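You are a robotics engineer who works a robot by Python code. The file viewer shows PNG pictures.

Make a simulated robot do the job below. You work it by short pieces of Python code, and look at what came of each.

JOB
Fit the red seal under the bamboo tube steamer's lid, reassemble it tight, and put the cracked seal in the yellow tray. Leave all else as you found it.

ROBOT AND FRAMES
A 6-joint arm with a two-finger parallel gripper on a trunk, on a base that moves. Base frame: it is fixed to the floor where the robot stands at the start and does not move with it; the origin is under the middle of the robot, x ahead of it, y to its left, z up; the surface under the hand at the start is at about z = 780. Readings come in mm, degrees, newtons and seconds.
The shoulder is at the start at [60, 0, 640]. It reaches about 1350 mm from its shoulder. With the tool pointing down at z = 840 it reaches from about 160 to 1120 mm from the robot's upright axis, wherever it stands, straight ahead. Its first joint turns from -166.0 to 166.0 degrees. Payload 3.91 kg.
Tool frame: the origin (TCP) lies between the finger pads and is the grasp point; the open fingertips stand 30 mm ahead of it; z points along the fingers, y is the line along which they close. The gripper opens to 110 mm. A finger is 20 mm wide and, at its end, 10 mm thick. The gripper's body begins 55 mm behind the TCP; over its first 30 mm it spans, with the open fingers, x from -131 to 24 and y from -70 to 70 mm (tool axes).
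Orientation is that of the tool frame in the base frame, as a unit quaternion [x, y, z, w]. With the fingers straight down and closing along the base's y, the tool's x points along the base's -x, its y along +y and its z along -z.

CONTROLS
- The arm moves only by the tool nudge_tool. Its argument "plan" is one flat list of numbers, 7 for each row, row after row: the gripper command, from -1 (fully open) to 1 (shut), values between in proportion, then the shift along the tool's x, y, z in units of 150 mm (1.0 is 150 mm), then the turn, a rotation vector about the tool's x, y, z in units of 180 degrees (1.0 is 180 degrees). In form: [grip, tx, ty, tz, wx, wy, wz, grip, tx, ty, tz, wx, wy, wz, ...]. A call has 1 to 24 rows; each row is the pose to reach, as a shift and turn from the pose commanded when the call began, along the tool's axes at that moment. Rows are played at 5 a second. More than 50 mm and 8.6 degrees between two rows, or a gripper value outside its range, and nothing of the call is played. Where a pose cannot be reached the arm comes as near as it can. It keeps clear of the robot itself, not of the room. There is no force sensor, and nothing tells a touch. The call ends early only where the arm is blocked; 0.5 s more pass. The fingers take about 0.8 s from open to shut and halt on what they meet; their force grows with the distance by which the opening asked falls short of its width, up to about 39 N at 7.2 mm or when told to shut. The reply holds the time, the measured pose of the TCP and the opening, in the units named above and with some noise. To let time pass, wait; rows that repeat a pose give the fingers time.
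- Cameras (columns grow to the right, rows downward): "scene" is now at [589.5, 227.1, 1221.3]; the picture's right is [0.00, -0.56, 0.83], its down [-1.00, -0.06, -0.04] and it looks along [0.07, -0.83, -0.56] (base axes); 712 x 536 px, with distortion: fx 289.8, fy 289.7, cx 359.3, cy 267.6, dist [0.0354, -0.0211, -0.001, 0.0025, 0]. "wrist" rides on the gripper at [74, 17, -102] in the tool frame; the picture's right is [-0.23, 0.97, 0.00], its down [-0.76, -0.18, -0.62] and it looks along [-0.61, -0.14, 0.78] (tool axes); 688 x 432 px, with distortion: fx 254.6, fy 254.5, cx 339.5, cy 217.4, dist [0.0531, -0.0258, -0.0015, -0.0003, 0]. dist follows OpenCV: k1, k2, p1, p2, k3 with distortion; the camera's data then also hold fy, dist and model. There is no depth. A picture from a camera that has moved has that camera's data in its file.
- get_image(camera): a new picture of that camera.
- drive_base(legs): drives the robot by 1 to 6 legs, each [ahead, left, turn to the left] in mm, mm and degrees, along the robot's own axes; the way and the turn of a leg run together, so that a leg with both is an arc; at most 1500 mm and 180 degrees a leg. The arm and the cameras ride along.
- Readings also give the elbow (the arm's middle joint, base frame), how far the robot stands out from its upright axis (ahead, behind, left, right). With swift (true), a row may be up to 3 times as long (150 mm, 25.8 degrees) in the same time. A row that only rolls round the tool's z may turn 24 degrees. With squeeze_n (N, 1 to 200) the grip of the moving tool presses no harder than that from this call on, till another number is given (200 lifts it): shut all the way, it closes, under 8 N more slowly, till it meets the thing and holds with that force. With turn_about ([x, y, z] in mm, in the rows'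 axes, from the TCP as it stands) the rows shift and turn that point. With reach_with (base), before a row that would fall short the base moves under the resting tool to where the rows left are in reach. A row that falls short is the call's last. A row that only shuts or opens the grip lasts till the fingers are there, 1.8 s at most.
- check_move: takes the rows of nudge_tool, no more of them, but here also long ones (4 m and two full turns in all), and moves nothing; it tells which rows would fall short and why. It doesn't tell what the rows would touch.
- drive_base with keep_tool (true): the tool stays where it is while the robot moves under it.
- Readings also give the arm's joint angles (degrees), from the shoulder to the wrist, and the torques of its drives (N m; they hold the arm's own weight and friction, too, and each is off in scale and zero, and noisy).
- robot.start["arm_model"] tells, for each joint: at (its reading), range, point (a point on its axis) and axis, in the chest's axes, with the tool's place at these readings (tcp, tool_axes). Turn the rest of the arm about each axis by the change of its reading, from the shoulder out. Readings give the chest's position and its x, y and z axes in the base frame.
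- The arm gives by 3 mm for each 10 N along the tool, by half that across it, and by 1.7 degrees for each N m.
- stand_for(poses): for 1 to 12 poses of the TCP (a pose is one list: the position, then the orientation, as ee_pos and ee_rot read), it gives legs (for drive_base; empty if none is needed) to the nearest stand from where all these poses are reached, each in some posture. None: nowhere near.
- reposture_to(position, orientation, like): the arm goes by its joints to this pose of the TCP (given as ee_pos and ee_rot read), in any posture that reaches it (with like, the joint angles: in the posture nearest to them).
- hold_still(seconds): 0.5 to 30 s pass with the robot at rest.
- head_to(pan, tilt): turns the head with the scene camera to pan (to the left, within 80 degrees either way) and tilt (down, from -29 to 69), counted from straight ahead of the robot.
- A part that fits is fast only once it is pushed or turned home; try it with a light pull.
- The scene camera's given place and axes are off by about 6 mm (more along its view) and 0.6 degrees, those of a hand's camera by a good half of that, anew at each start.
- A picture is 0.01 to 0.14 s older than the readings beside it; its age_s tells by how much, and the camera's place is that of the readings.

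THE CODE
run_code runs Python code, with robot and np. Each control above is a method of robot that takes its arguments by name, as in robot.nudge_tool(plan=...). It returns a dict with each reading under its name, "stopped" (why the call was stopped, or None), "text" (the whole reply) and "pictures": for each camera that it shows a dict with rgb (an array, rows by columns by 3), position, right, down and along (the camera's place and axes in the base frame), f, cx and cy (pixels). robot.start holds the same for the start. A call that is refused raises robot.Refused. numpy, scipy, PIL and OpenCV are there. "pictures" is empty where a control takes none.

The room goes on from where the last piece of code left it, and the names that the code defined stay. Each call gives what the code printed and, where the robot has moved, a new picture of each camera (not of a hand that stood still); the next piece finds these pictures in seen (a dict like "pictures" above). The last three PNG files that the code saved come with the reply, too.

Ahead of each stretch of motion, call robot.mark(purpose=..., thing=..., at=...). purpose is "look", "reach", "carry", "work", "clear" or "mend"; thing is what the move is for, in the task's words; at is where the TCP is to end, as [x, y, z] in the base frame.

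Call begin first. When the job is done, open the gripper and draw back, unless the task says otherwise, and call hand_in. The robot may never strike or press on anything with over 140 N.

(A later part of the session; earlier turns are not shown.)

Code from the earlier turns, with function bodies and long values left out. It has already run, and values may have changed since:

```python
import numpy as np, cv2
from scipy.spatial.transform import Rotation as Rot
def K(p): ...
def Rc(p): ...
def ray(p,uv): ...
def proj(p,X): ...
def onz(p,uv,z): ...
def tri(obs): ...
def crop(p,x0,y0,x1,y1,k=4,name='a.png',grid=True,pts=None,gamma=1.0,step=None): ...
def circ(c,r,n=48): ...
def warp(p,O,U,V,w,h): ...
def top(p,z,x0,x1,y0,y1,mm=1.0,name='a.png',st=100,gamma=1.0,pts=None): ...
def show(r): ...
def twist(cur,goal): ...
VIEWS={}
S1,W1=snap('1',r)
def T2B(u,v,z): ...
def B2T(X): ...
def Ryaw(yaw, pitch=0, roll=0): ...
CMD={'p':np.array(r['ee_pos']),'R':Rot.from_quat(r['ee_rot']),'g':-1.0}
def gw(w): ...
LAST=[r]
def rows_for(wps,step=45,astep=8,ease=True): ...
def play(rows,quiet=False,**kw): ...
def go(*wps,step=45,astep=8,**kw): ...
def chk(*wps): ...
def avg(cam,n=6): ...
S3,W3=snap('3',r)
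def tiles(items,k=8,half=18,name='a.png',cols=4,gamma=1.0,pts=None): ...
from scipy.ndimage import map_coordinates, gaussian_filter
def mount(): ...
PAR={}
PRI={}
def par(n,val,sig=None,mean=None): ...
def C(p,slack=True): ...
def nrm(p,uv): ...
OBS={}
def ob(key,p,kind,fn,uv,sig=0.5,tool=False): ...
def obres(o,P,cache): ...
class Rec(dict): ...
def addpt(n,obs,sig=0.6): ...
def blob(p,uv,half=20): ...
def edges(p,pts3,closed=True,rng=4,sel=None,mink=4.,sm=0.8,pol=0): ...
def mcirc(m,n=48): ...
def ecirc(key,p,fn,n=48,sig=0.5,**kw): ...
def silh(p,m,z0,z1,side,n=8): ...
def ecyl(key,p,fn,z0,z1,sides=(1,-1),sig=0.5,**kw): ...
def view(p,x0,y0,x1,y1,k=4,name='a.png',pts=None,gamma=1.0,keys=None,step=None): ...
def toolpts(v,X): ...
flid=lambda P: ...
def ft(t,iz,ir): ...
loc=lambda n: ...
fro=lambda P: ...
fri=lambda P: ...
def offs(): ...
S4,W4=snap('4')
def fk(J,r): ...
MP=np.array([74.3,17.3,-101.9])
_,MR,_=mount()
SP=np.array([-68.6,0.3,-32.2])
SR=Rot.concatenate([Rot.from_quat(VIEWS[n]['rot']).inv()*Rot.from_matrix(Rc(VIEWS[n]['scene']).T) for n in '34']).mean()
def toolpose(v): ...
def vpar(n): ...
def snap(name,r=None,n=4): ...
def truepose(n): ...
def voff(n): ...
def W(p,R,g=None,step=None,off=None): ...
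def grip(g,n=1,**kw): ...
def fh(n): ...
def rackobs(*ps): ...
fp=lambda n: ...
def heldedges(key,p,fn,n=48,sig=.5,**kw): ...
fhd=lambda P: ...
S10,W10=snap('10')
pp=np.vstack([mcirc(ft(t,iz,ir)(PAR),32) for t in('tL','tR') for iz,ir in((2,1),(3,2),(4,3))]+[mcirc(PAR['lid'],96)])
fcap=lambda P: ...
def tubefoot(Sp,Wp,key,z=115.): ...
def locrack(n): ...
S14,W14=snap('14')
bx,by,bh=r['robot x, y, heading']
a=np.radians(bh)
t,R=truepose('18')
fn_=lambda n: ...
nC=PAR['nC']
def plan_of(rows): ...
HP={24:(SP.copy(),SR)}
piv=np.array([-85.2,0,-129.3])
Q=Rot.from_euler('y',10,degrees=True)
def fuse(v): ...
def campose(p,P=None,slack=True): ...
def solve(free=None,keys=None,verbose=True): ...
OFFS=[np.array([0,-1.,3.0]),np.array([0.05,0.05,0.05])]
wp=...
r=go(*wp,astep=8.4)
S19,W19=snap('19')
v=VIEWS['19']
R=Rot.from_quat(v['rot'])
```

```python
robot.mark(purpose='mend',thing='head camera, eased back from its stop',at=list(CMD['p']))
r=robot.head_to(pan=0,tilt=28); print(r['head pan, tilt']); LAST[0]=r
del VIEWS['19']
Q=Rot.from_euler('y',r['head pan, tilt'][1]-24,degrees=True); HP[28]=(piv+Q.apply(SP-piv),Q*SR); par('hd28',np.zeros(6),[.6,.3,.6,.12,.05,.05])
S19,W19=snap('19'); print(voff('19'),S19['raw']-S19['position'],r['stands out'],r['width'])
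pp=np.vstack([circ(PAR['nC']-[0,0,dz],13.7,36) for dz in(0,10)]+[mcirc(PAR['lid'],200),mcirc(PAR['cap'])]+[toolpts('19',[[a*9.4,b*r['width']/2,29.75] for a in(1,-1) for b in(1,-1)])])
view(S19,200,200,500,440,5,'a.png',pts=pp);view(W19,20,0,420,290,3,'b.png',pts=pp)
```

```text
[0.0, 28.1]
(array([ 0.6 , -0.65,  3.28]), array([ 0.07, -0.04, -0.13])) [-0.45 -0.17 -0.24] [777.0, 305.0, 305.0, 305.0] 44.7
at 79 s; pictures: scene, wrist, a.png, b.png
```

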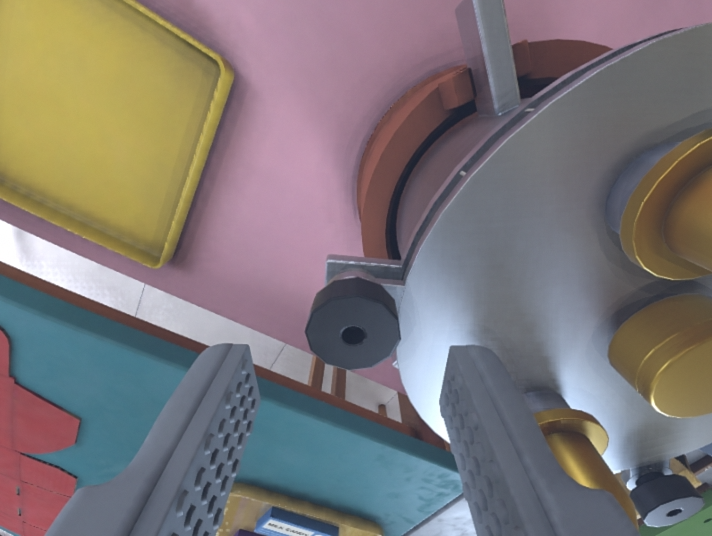

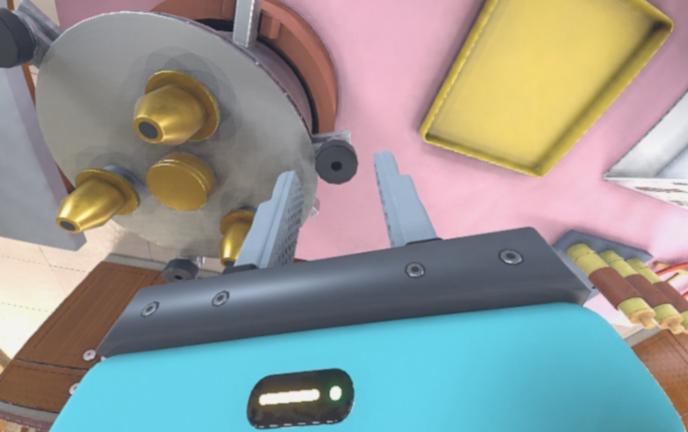

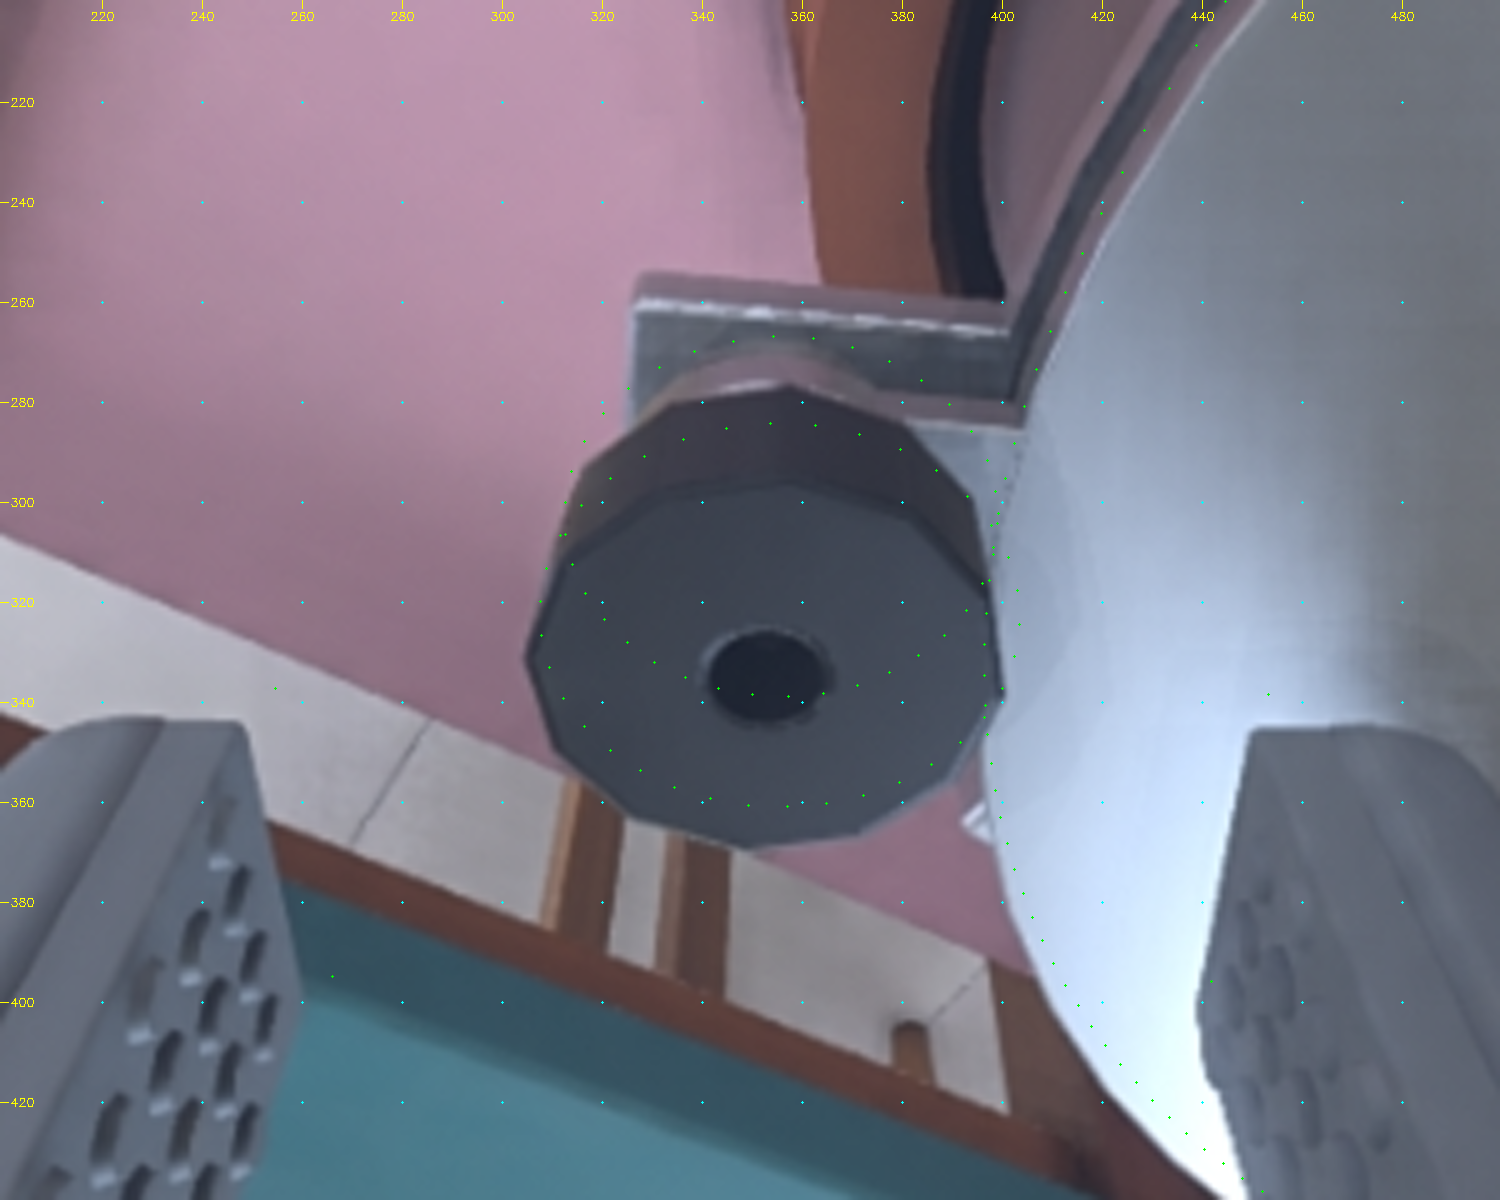

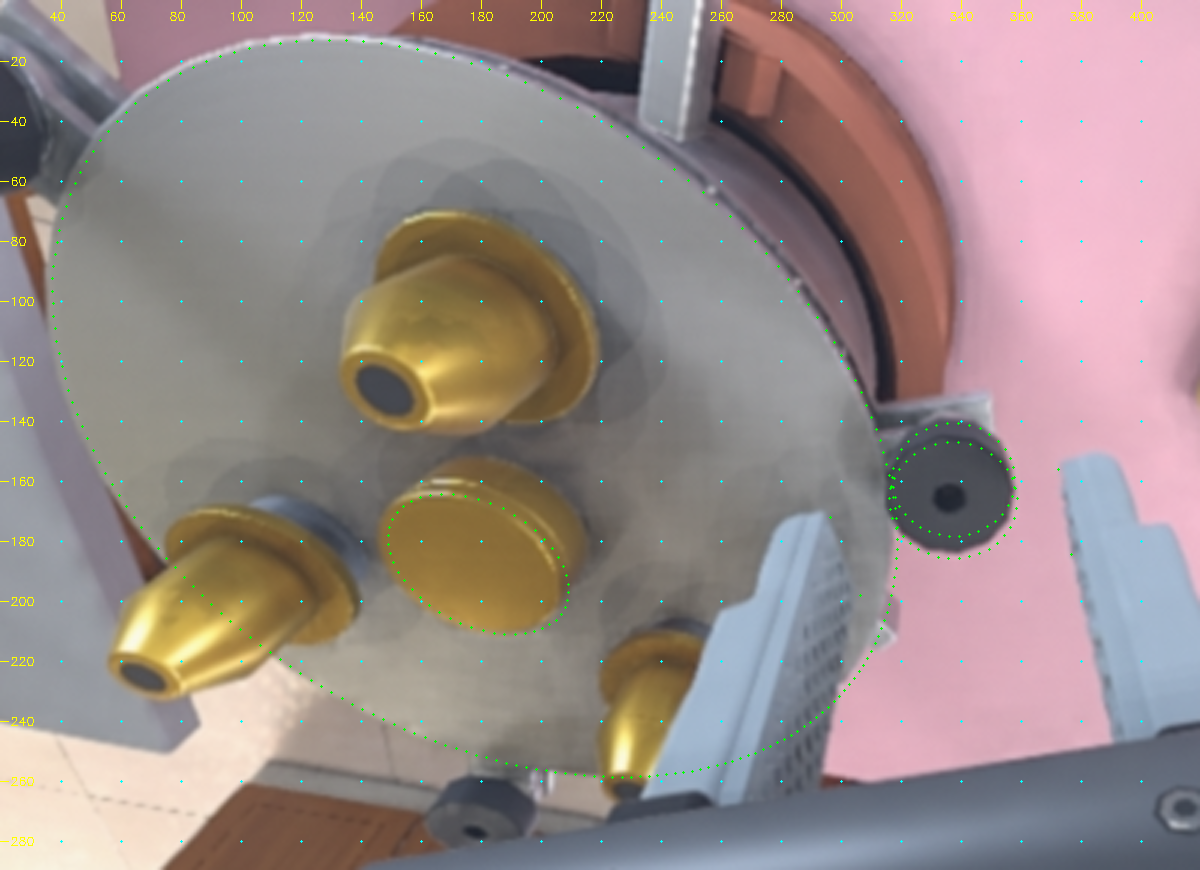

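```python
def campose(p,P=None,slack=True):
    P=P or PAR; R=Rc(p).T; o=np.array(p['position'],float); d=P[p['cam']].copy(); n=p['view']
    if 'hp' in p: d=d+P[p['hp']]
    if p['cam']=='scene' and 'h'+n in P: d=d+P['h'+n]
    o=o+R@d[:3]; R=R@Rot.from_rotvec(np.radians(d[3:])).as_matrix()
    if slack and 'v'+n in P:
        e=P['v'+n]; c=VIEWS[n]['pos']; Q=Rot.from_rotvec(np.radians(e[3:])).as_matrix(); o=c+Q@(o-c)+e[:3]; R=Q@R
    return o,R
def tipobs(p,rng=3,sig=.6,mink=8):
    n=p['view']; w=VIEWS[n]['width']/2; sx=-1 if p['cam']=='scene' else 1; out=[]
    for b in(1,-1):
        f1=lambda P,b=b:[[sx*P['tip'][0],b*(w+.8),P['tip'][1]],[sx*P['tip'][0],b*(w+4),P['tip'][1]]]
        f2=lambda P,b=b:[[-6.5,b*w,P['tip'][1]],[6.5,b*w,P['tip'][1]]]
        for nm,f in(('a',f1),('b',f2)):
            t,R=truepose(n); X=t+R.apply(np.linspace(*np.array(f(PAR)),6)); e=edges(p,X,closed=False,rng=rng,mink=mink)
            if len(e)>=3: ob('tl%s%d'%(nm,b),p,'line',f,e,sig,tool=True); out.append(len(e))
    return out
par('hd28',np.zeros(6),[1.5,1.5,1.,.4,.4,.1])
for (a,b),uv in [((-1,1),(248.6,344)),((1,1),(260,400)),((-1,-1),(449.6,345.5)),((1,-1),(438.6,401))]:
    ob('tip%d%d'%(a,b),S19,'pt',lambda P,a=a,b=b:[a*P['tip'][0],b*44.7/2,P['tip'][1]],uv,1.,tool=True)
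ob('nC',S19,'pt',lambda P:P['nC'],(353,335),.7);ob('nC',W19,'pt',lambda P:P['nC'],(336.2,165.4),.7)
solve(free=lambda n:n in('hd28','v19'),verbose=2)
ecirc('lid',W19,flid,n=120,rng=2,sel=lambda i,u:u[0]<150 and u[1]<170 or 115<u[0]<215 and u[1]>200 or u[0]>306 and 195<u[1]<225)
ecirc('lid',S19,flid,n=200,rng=4,sel=lambda i,u:u[1]<280 or 345<u[1]<425 and u[0]<440)
addpt('zF',[(W19,(148,129.5))]);addpt('zL',[(W19,(67.5,224.5)),(dict(S14,view='14'),proj(C(S14),[613.8,26.6,961.5]))],3) if False else None
addpt('nA',[(W19,(178.5,276.8))],1);addpt('nB',[(S19,(676,511))],2) if False else None
for p in (S19,W19,S4,W4,S10,W10,S14,W14,S3,W3): print(tipobs(p),end=' ')
solve(verbose=lambda n:n in('scene','wrist','hd28','tip','v19','nC','lid'))
print(voff('19')); t,R=truepose('19'); print(R.inv().apply(PAR['nC']-t))
pp=np.vstack([circ(PAR['nC']-[0,0,dz],13.7,36) for dz in(0,10)]+[mcirc(PAR['lid'],200),mcirc(PAR['cap'])]+[t+R.apply([[a*9.4,b*44.7/2,29.75] for a in(1,-1) for b in(1,-1)])])
view(S19,200,200,500,440,5,'a.png',pts=pp);view(W19,260,120,420,220,8,'b.png',pts=pp)
```

```text
hd28 [ 0.95 -1.22  0.49  0.04  0.07 -0.01] +- [0.47 0.45 0.37 0.35 0.34 0.1 ]
v19 [-0.58 -1.13 -0.42 -0.01  0.    0.  ] +- [0.24 0.25 0.34 0.05 0.05 0.05]
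3 
[6, 6, 6, 6] [6, 6, 6, 3] [3, 4, 6, 5] [6, 4, 5, 6] [6, 4, 6, 6] [6, 5, 6, 6] [6, 4, 6, 5] [5, 6, 6, 6] [6, 6, 6, 6] [3, 6, 6] scene [ 0.83  0.73 14.88  0.68  0.55 -0.4 ] +- [0.08 0.17 0.32 0.05 0.04 0.03]
wrist [ 1.45  0.77 -0.36 -0.22  0.08 -0.15] +- [0.12 0.29 0.32 0.06 0.03 0.04]
tip [10.13 29.62] +- [0.09 0.35]
lid [649.43 -11.51 912.69  88.76] +- [0.29 0.27 0.54 0.13]
nC [719.62 -87.8  928.08] +- [0.3  0.3  0.55]
hd28 [ 1.1  -1.27  0.2   0.07 -0.02 -0.03] +- [0.31 0.32 0.18 0.28 0.22 0.07]
v19 [ 0.09 -0.12  0.28  0.03  0.   -0.02] +- [0.31 0.29 0.36 0.05 0.05 0.05]
9 tip11/s3 3.09; tip1-1/s3 3.47; tL_2/s1 1.99; tL_w/w1 1.36; tF_w/s1 0.91; nB/w4 1.14; tF_w/s4 0.97; g3_/s12 0.95; tip11/s19 3.64; tip1-1/s19 3.58; lid/s19 1.23; tlb-1/s10 1.73
(array([ 0.68, -0.77,  3.56]), array([ 0.1 , -0.04, -0.14]))
[-0.08 -0.65 44.48]
at 79 s; pictures: a.png, b.png
```

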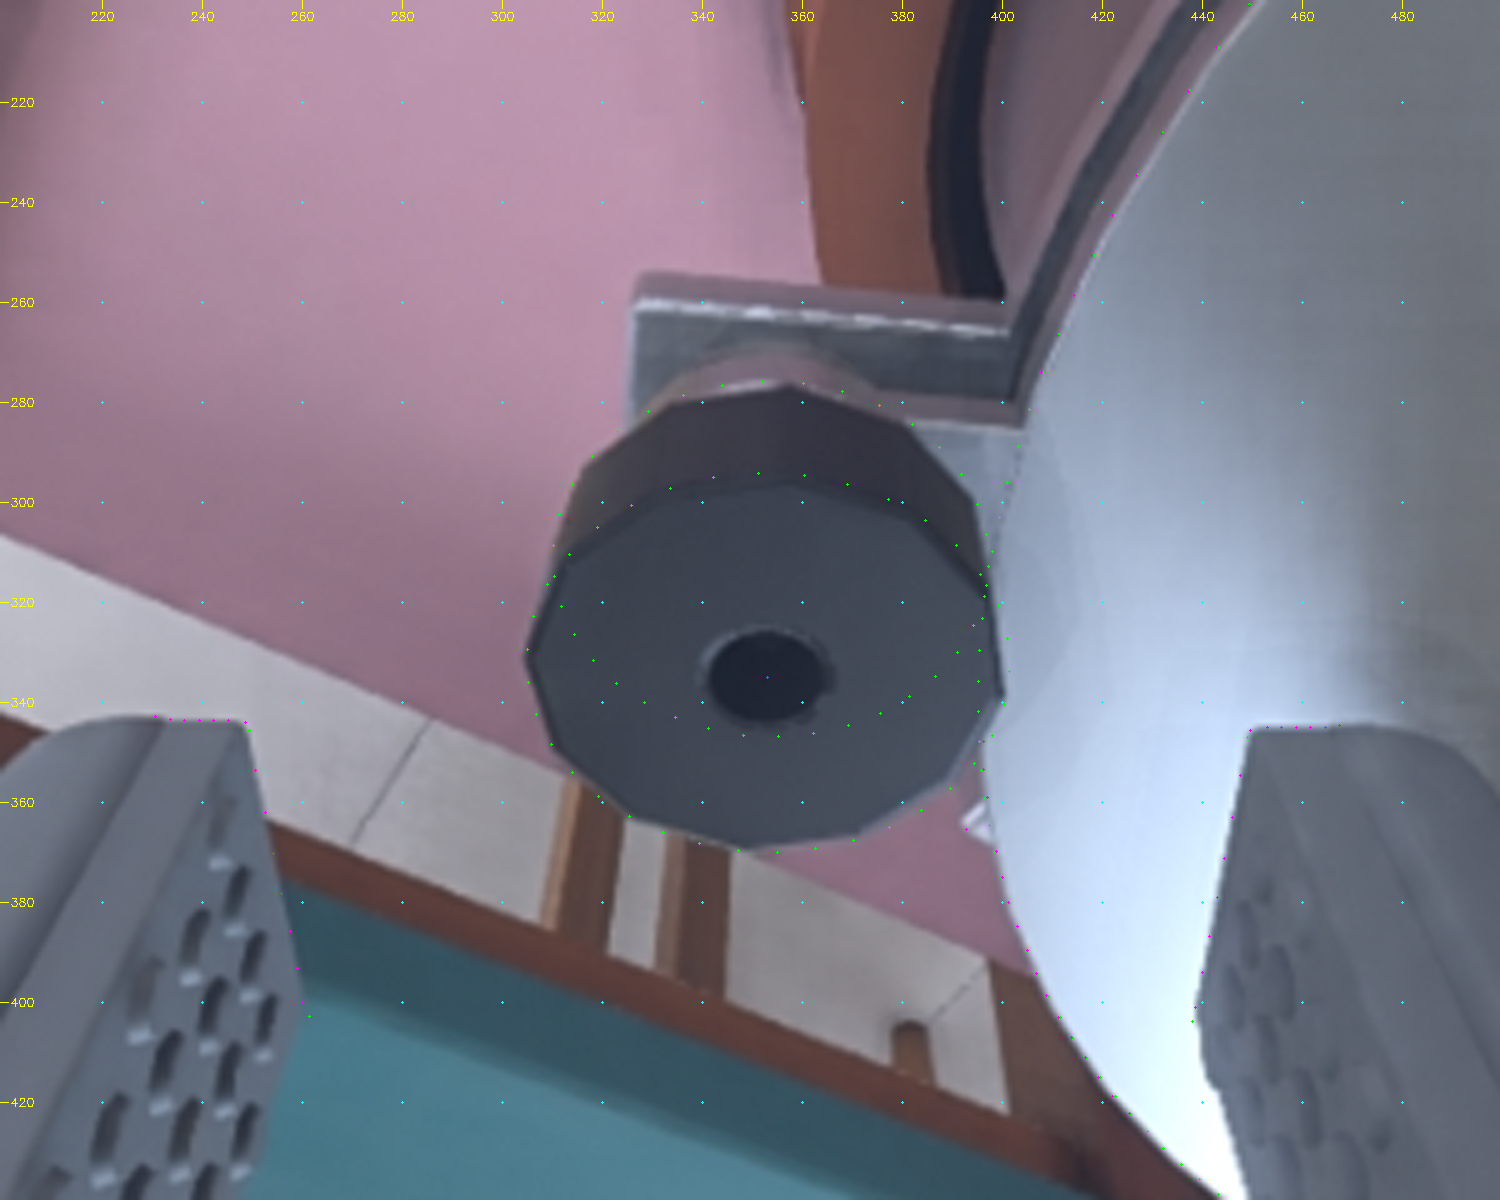

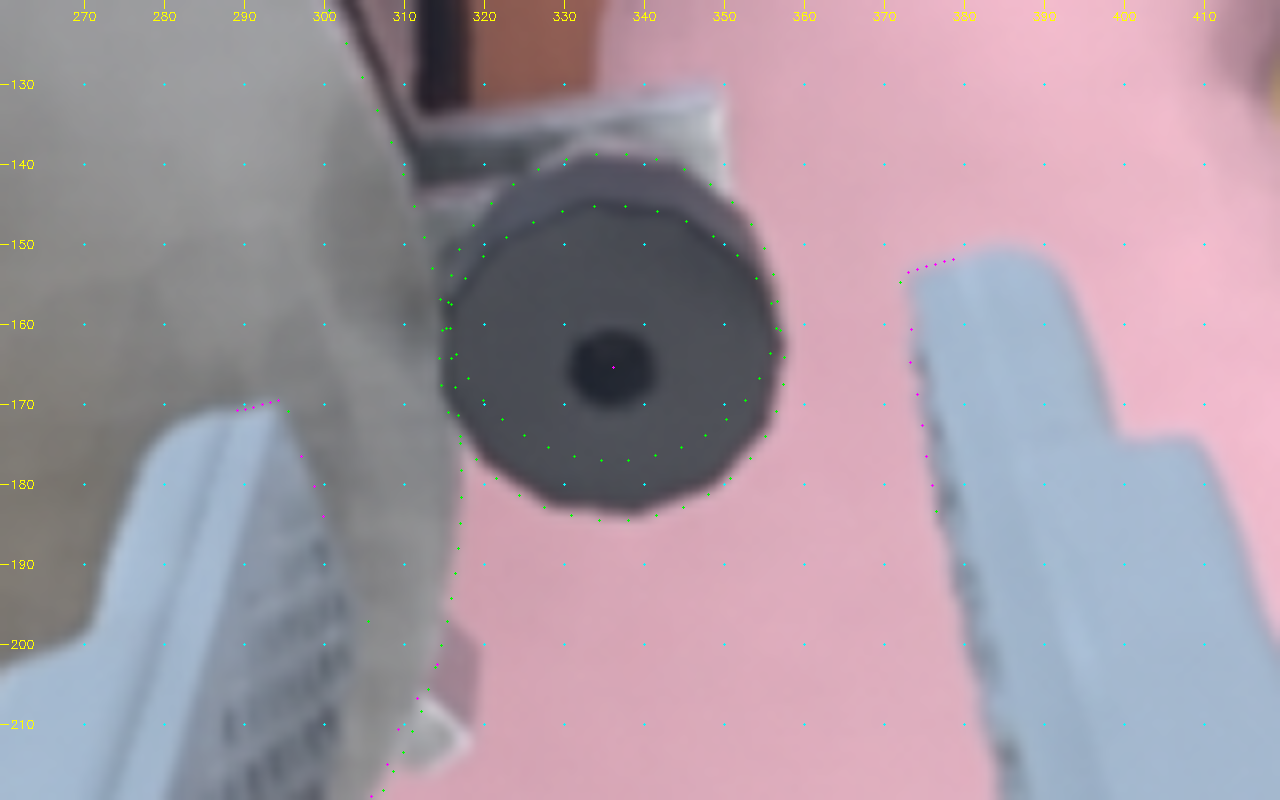

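```python
for k in [k for k in OBS if k[0] in('tip11','tip1-1') and k[2]=='scene']: del OBS[k]
def nutcentre(p,guess,rng=4):
    # centre of the nut's hole from its dark blob, near the guess
    u=proj(C(p),guess); h=22 if p['cam']=='scene' else 10
    x0,y0=int(round(u[0]))-h,int(round(u[1]))-h; g=gaussian_filter(p['rgb'][y0:y0+2*h+1,x0:x0+2*h+1].astype(float).mean(2),.7)
    k=6; g=cv2.resize(g,None,fx=k,fy=k,interpolation=cv2.INTER_CUBIC); c=int((h+.5)*k); w=int(h*k*.45)
    sub=g[c-w:c+w,c-w:c+w]; i=np.unravel_index(np.argmin(sub),sub.shape); lo=sub.min(); hi=np.median(g)
    nl,lab=cv2.connectedComponents((g<lo+.6*(hi-lo)).astype(np.uint8)); m=(lab==lab[c-w+i[0],c-w+i[1]]).astype(np.uint8)
    ct=max(cv2.findContours(m,cv2.RETR_EXTERNAL,cv2.CHAIN_APPROX_NONE)[0],key=len); hull=cv2.convexHull(ct); M=cv2.moments(hull)
    return (np.array([M['m10'],M['m01']])/M['m00']+.5)/k-.5+[x0,y0], np.sqrt(M['m00']/np.pi)/k
def nutintool(n,guess):
    v=VIEWS[n]; ob_=[];rr=[]
    for c in('scene','wrist'):
        u,r_=nutcentre(v[c],guess); ob_.append((C(v[c]),u)); rr.append(r_)
    X,e=tri(ob_); t,R=truepose(n); return R.inv().apply(X-t),X,e,np.round(rr,1),[u for _,u in ob_]
print(nutintool('19',PAR['nC']))
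OFF=list(voff('19')); OFF[1]=OFF[1]*[.5,.5,0]; nC=PAR['nC'].copy()
robot.mark(purpose='reach',thing='right lid nut',at=[nC[0],nC[1],946])
go(W([*nC[:2],946.3],Ryaw(-121.5),gw(40),8),astep=5)
S20,W20=snap('20'); o=nutintool('20',nC); print(o)
tiles([(S20,o[4][0]),(W20,o[4][1])],k=5,half=70,cols=2)
```

```text
(array([ 0.14, -0.62, 44.45]), array([719.79, -87.66, 928.11]), [array([-0.1, -0. ]), array([-0.,  0.])], array([10.6,  5.1]), [array([353.1 , 335.46]), array([335.95, 165.61])])
t 80.2 pos [719.5, -88.6, 944.5] err [ 0.56 -1.57  1.76] [-0.01  0.08  0.07] w 40.3 J [-15.4, 4.8, 0.0, 97.9, -0.1, 77.3, 153.0] tq [-1.36, -30.92, -0.45, -19.09, -0.33, -0.04, 0.13] stop None
(array([ 0.34, -0.05, 16.75]), array([719.46, -87.96, 927.25]), [array([0.1, 0. ]), array([ 0., -0.])], array([14.2,  5.7]), [array([347.98, 429.36]), array([336.25, 188.7 ])])
at 80 s; pictures: scene, wrist, a.png
```

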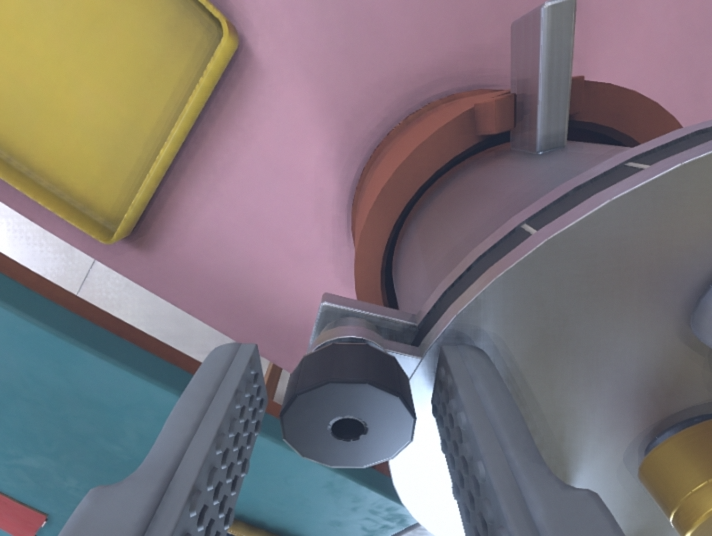

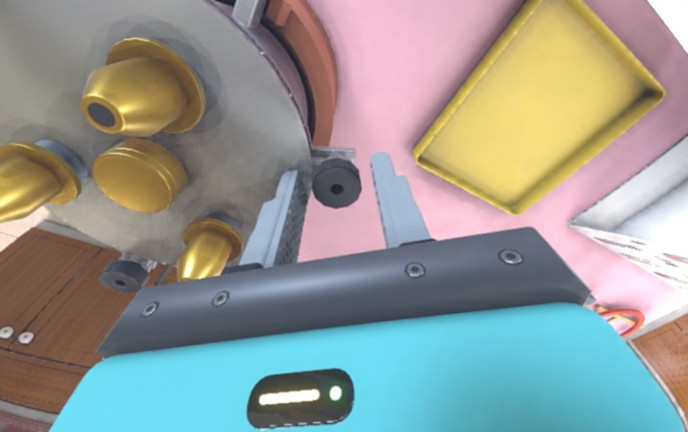

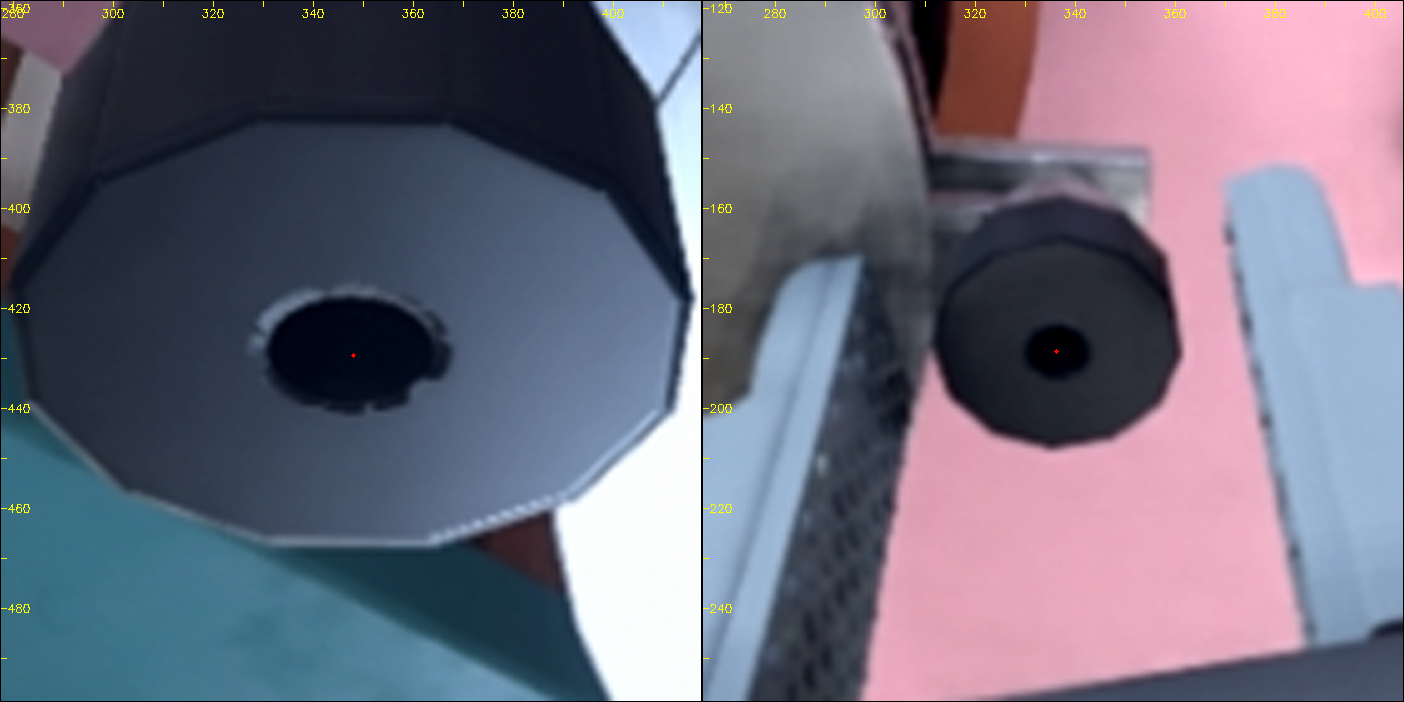

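```python
def yawnow():
    x=-CMD['R'].apply([1,0,0]); return np.degrees(np.arctan2(x[1],x[0]))
def rollrows(deg,g=None,vmax=20,v0=5,v1=8,acc=6,dz=0):
    # yaw change (anticlockwise from above is positive) as pure rolls about the tool's z
    n=1
    while True:
        st=np.minimum(np.minimum(v0+acc*np.arange(n),v1+acc*np.arange(n)[::-1]),vmax)
        if st.sum()>=abs(deg): break
        n+=1
    a=np.cumsum(st)/st.sum()
    return [(CMD['p']+[0,0,dz*x],CMD['R']*Rot.from_euler('z',-deg*x,degrees=True),CMD['g'] if g is None else g) for x in a]
def roll(deg,**kw):
    pk={k:kw.pop(k) for k in('quiet','squeeze_n') if k in kw}
    return play(rollrows(deg,**kw),**pk)
play([(CMD['p']+[0,0,.8],CMD['R'],gw(34))],quiet=True)
r=grip(1.0)
S21,W21=snap('21'); print(nutintool('21',nC)[:3])
robot.mark(purpose='work',thing='right lid nut',at=[nC[0],nC[1],947])
r=roll(90,v0=3,acc=4,vmax=15)
S22,W22=snap('22'); print(nutintool('22',nC)[:3],voff('22'))
pp=np.vstack([mcirc(PAR['lid'],200),mcirc(PAR['cap'])])
view(S22,150,200,600,536,3,'a.png',pts=pp)
```

```text
t 81.4 pos [718.5, -88.2, 945.7] err [-0.44 -1.17  2.16] [ 0.2  -0.06  0.07] w 26.1 J [-15.3, 4.7, 0.0, 98.0, 0.0, 77.0, 152.9] tq [-0.96, -29.53, -0.07, -19.47, -0.34, -0.1, 0.01] stop None
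(array([ 0.4 ,  0.02, 17.47]), array([718.85, -87.76, 927.71]), [array([-0.1, -0. ]), array([-0.,  0.])])
t 83.7 pos [718.3, -88.0, 946.0] err [-0.64 -0.97  2.46] [ 0.25  0.28 -0.08] w 26.1 J [-15.3, 4.7, 0.0, 97.9, 0.1, 77.3, 63.0] tq [-3.38, -31.79, -0.21, -20.44, 0.21, 0.11, 0.03] stop None
(array([ 0.18, -0.35, 18.13]), array([718.85, -88.66, 927.18]), [array([0.1, 0. ]), array([ 0., -0.])]) (array([ 0.29, -1.46,  1.77]), array([ 0.14,  0.13, -0.06]))
at 84 s; pictures: scene, wrist, a.png
```

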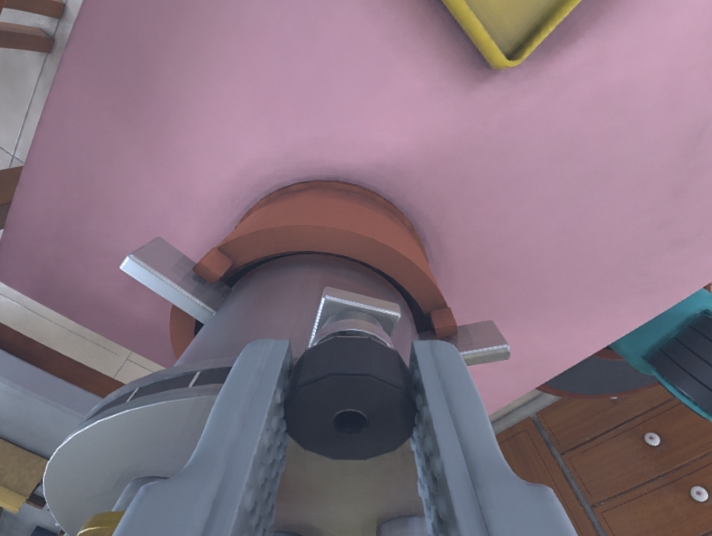

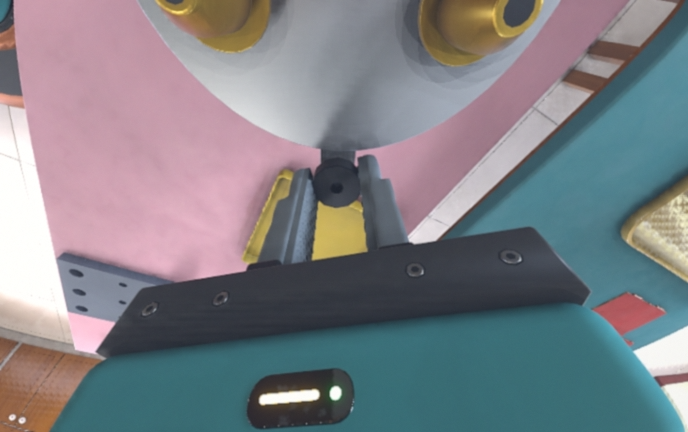

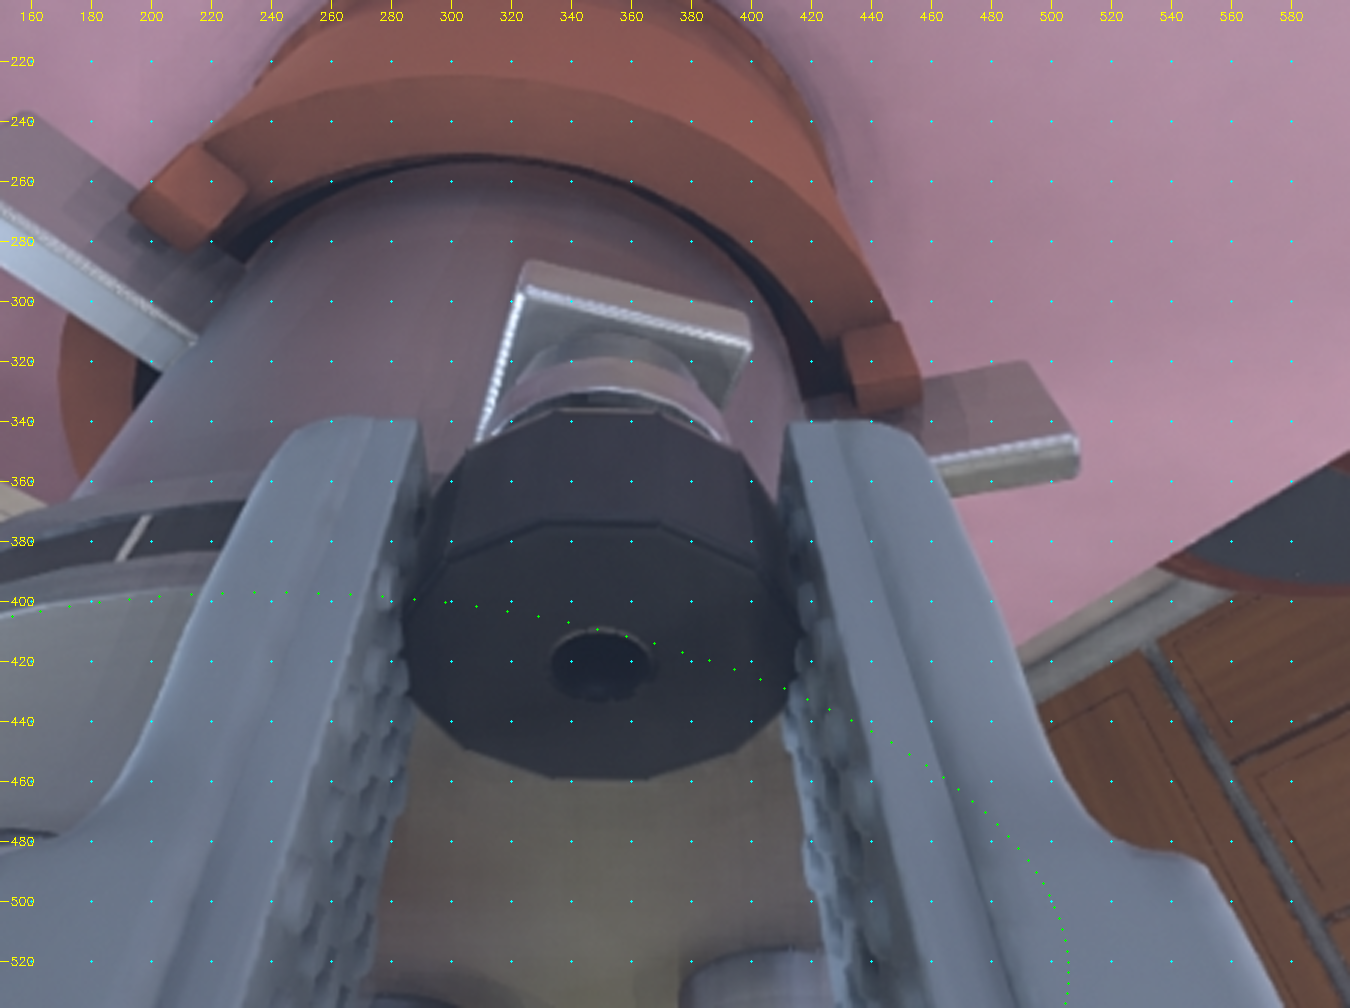

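```python
def campose(p,P=None,slack=True):
    P=P or PAR; R=Rc(p).T; o=np.array(p['position'],float); d=P[p['cam']].copy(); n=p['view']
    if 'hp' in p: d=d+P[p['hp']]
    if p['cam']=='scene' and 'h'+n in P and len(P['h'+n])==6: d=d+P['h'+n]
    o=o+R@d[:3]; R=R@Rot.from_rotvec(np.radians(d[3:])).as_matrix()
    if p['cam']=='scene' and 'h'+n in P and len(P['h'+n])==2:
        t,Rt=VIEWS[n]['T']; Q=Rot.from_rotvec(Rt.apply(np.radians([P['h'+n][0],P['h'+n][1],0]))).as_matrix(); c=t+Rt.apply(piv); o=c+Q@(o-c); R=Q@R
    if slack and 'v'+n in P:
        e=P['v'+n]; c=VIEWS[n]['pos']; Q=Rot.from_rotvec(np.radians(e[3:])).as_matrix(); o=c+Q@(o-c)+e[:3]; R=Q@R
    return o,R
def tipres(n):
    out=[]
    for c in('scene','wrist'):
        tipobs(VIEWS[n][c],rng=7 if c=='scene' else 3)
        for k in('tla1','tla-1','tlb1','tlb-1'):
            o=OBS.pop((k,n,c),None); out.append(np.nan if o is None else np.median(obres(o,PAR,{})))
    return np.array(out)
for n in('5','6','7','8','9','11','12','13','15','16','18','19','20','21','22'): print(n,VIEWS[n]['width'],VIEWS[n]['head'],tipres(n))
tiles([(VIEWS[n]['scene'],(350,360),[]) for n in('20','21','22')]+[(VIEWS[n]['wrist'],(336,175),[]) for n in('20','21','22')],k=2,half=110 if False else 99,cols=3)
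```

```text
5 39.2 [0.0, 24.0] [ 0.18 -0.12   nan   nan  0.09 -0.14  1.58   nan]
6 39.2 [0.0, 24.0] [ 0.09 -0.     nan   nan  0.1  -0.14  1.59   nan]
7 39.2 [0.0, 24.0] [  nan  1.76   nan   nan -0.19 -0.13  1.48   nan]
8 39.2 [0.0, 24.0] [  nan  1.65   nan   nan -0.2  -0.15  1.49   nan]
9 57.2 [0.0, 24.0] [-1.47  1.79 -0.96 -3.14 -0.25  0.35  0.57 -0.5 ]
11 39.1 [0.0, 24.0] [ 0.22 -0.25   nan -5.65  0.03 -0.14  0.89   nan]
12 39.1 [0.0, 24.0] [  nan  1.57  4.55   nan -0.29 -0.16  1.36   nan]
13 39.1 [0.0, 24.0] [  nan  1.64  4.73   nan -0.28 -0.15  1.34   nan]
15 39.2 [0.0, 24.0] [-0.07 -0.16  3.38 -4.51  0.02 -0.13  1.39   nan]
16 39.2 [0.0, 24.0] [  nan  1.58  4.46 -3.88   nan -0.07  1.46   nan]
18 57.1 [0.0, 24.0] [-1.59  1.77 -0.77 -3.24 -0.2   2.11  0.57 -0.38]
19 44.7 [0.0, 28.1] [-0.11  0.03 -0.02  0.06 -0.1   0.36 -0.02 -0.28]
20 40.3 [0.0, 28.1] [ 0.79   nan  1.63 -0.55 -0.09  0.06  0.02 -0.18]
21 26.1 [0.0, 28.1] [ 0.64 -0.65  2.16 -0.48 -0.02  0.27 -1.01   nan]
22 26.1 [0.0, 28.1] [ 4.23 -4.63  6.61   nan  0.01 -0.11 -0.93   nan]
at 84 s; pictures: a.png
```

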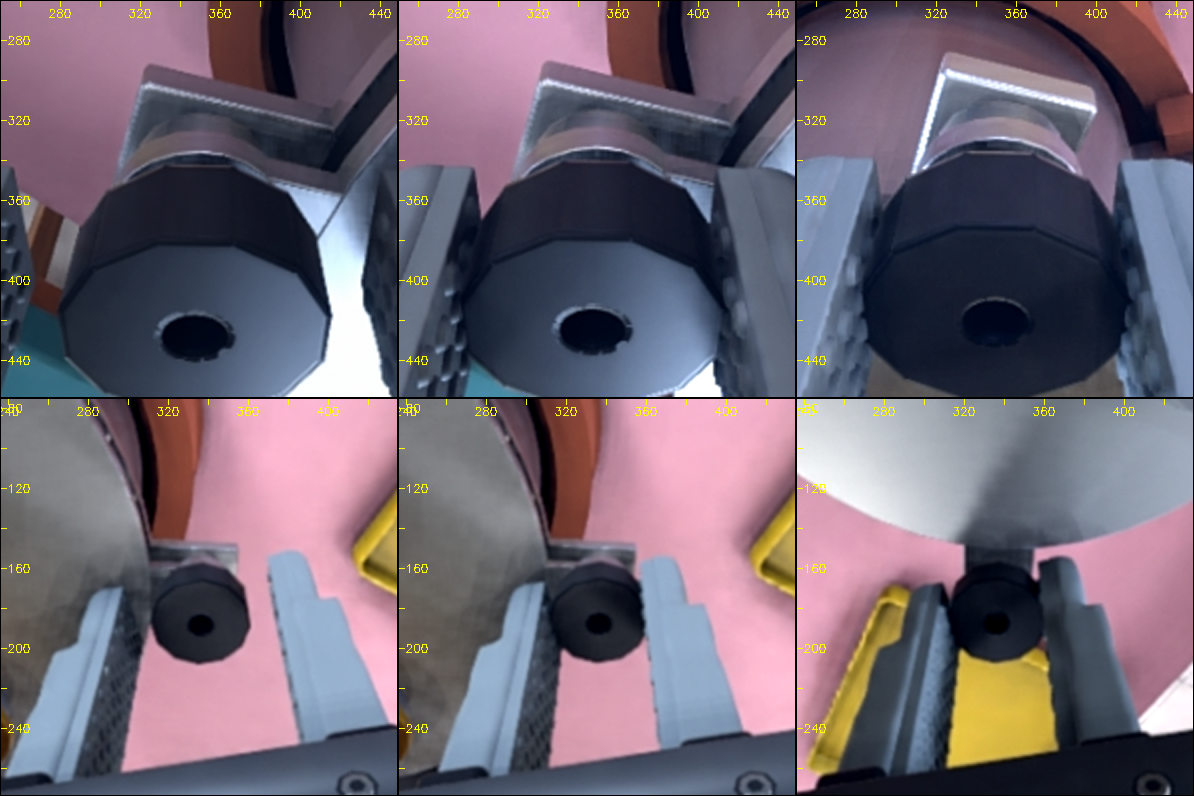

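```python
par('hdw',np.zeros(4),[2,2,.3,.3])
def campose(p,P=None,slack=True):
    P=P or PAR; R=Rc(p).T; o=np.array(p['position'],float); d=P[p['cam']].copy(); n=p['view']
    if 'hp' in p: d=d+P[p['hp']]
    if p['cam']=='scene' and 'h'+n in P: d=d+P['h'+n]
    o=o+R@d[:3]; R=R@Rot.from_rotvec(np.radians(d[3:])).as_matrix()
    if p['cam']=='scene':
        w=P['hdw']; o=o+[w[0],w[1],0]; R=Rot.from_rotvec(np.radians([w[2],w[3],0])).as_matrix()@R
    if slack and 'v'+n in P:
        e=P['v'+n]; c=VIEWS[n]['pos']; Q=Rot.from_rotvec(np.radians(e[3:])).as_matrix(); o=c+Q@(o-c)+e[:3]; R=Q@R
    return o,R
for o in OBS.values(): o.pop('dep',None)
for n in('9','18','19'):
    tipobs(VIEWS[n]['scene'],rng=6); tipobs(VIEWS[n]['wrist'],rng=2)
for n in('7','12','20','21','22'):
    tipobs(VIEWS[n]['scene'],rng=7)
    if n!='20':
        for k in('tlb1','tlb-1'): OBS.pop((k,n,'scene'),None)
PRI['hd28']=(np.zeros(6),np.array([.5,.6,.5,.15,.1,.05]))
solve(verbose=lambda n:n in('scene','wrist','hd28','hdw','tip','nC','lid'))
for n in('19','20','21','22'): print(n,nutintool(n,PAR['nC'])[:3])
```

```text
scene [ 0.88  0.18 14.73  0.72  0.72 -0.4 ] +- [0.11 0.19 0.33 0.06 0.05 0.03]
wrist [ 1.44  1.01 -0.38 -0.15  0.09 -0.11] +- [0.12 0.29 0.32 0.06 0.03 0.04]
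tip [10.17 29.52] +- [0.11 0.35]
lid [649.25 -11.44 912.59  88.74] +- [0.29 0.27 0.54 0.13]
nC [719.5  -87.75 928.04] +- [0.3  0.29 0.55]
hd28 [ 0.21 -0.2   0.59  0.06 -0.06 -0.05] +- [0.17 0.17 0.15 0.13 0.09 0.04]
hdw [-0.66 -0.03  0.09  0.12] +- [0.08 0.09 0.04 0.04]
6 tL_2/s1 1.94; tL_w/w1 1.36; tF_w/s1 0.91; nB/w4 0.92; tF_w/s4 1.02; g3_/s12 0.93; lid/s19 1.30; tlb-1/s10 1.84; tla-1/w10 1.09; tlb1/s3 1.31; tla-1/w9 1.30; tlb-1/s18 2.28; tla-1/w18 1.52; tlb1/s19 2.39; tlb1/s20 3.96; tla1/s22 3.14
19 (array([ 0.14, -0.6 , 44.39]), array([719.63, -87.69, 928.16]), [array([-0.1, -0. ]), array([-0.1,  0. ])])
20 (array([ 0.36, -0.02, 16.61]), array([719.5 , -87.96, 927.39]), [array([0.1, 0. ]), array([ 0., -0.])])
21 (array([ 0.42,  0.07, 17.33]), array([718.89, -87.77, 927.85]), [array([-0., -0.]), array([-0.,  0.])])
22 (array([ 0.55, -0.18, 17.4 ]), array([718.62, -88.33, 927.91]), [array([0.3, 0.1]), array([ 0.1, -0. ])])
at 84 s; pictures: none, as the robot has not moved
```

```python
SOL={}   # vertical cylinders that hide things: x,y,z0,z1,r
def setsolids(c=None,nuts=('nA','nB','nC')):
    SOL.clear()
    for n in('tF','tL','tR'): SOL[n+'f']=[*PAR[n],913.5,930.5,19];SOL[n+'c']=[*PAR[n],929,963,13]
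    SOL['cap']=[*PAR['cap'][:2],913.5,934,19.5]
    for n in nuts: SOL[n]=[*PAR[n][:2],900,933,17]
setsolids()
def visible(p,X,skip=()):
    n=p['view'];t,R=truepose(n);o=C(p)['position'];w=VIEWS[n]['width']/2
    a=np.linspace(0.02,0.995,160); Y=o+(np.array(X)-o)[:,None,:]*a[None,:,None]
    T=(Y-t)@R.as_matrix(); ax,ay,z=np.abs(T[...,0]),np.abs(T[...,1]),T[...,2]
    bad=((ax<12.5)&(ay>w-2)&(ay<w+np.where(z>2,13,25))&(z<32)&(z>-60))|((T[...,0]<30)&(T[...,0]>-26)&(ay<75)&(z<-52))
    for k,(x,y,z0,z1,r_) in SOL.items():
        if k in skip: continue
        bad|=(np.hypot(Y[...,0]-x,Y[...,1]-y)<r_)&(Y[...,2]>z0)&(Y[...,2]<z1)
    return ~bad.any(1)
def vcirc(key,p,fn,n=120,skip=(),side=None,**kw):
    m=fn(PAR);X=mcirc(m,n); vis=visible(p,X,skip)
    if side is not None:
        o=C(p)['position']; d=X[:,:2]-np.array(m[:2]); e=o[:2]-X[:,:2]; cs=(d*e).sum(1)/np.linalg.norm(d,axis=1)/np.linalg.norm(e,axis=1)
        vis&=(cs*side>0.05)
    return ecirc(key,p,fn,n=n,sel=lambda i,u:vis[i],**kw)
def loclid(n,fl=None):
    v=VIEWS[n]; vpar(n); PRI['v'+n]=(np.zeros(6),np.array([1.2,1.2,1.2,.07,.07,.1]))
    for rg in(5,2):
        for c in('scene','wrist'): vcirc('lid',v[c],fl or flid,n=160,rng=rg*(1.5 if c=='scene' else 1),mink=8)
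        solve(free=lambda m:m=='v'+n,verbose=False)
    return truepose(n)[0]
r=roll(90,v0=6,acc=6,vmax=18)
S23,W23=snap('23')
for n in('20','21','22','23'): print(n,loclid(n),nutintool(n,PAR['nC'])[:2])
view(S23,150,200,712,536,2,'a.png',pts=mcirc(PAR['lid'],200));view(W23,300,0,688,300,3,'b.png',pts=mcirc(PAR['lid'],200))
```

```text
t 85.6 pos [718.5, -88.0, 945.2] err [-0.44 -0.97  1.66] [-0.01  0.08  0.32] w 26.1 J [-15.4, 4.6, 0.0, 97.9, -0.1, 77.3, -27.2] tq [-1.08, -32.26, -0.3, -18.23, -0.25, 0.64, 0.16] stop None
20 [718.97 -88.85 944.84] (array([ 0.36, -0.01, 16.62]), array([719.13, -88.58, 928.23]))
21 [718.42 -88.49 944.81] (array([ 0.42,  0.06, 17.33]), array([718.72, -88.13, 927.49]))
22 [720.08 -88.03 945.54] (array([ 0.53, -0.16, 17.39]), array([719.5 , -87.86, 928.15]))
23 [718.74 -86.8  945.25] (array([ 0.36, -0.06, 17.4 ]), array([718.62, -87.16, 927.85]))
at 86 s; pictures: scene, wrist, a.png, b.png
```

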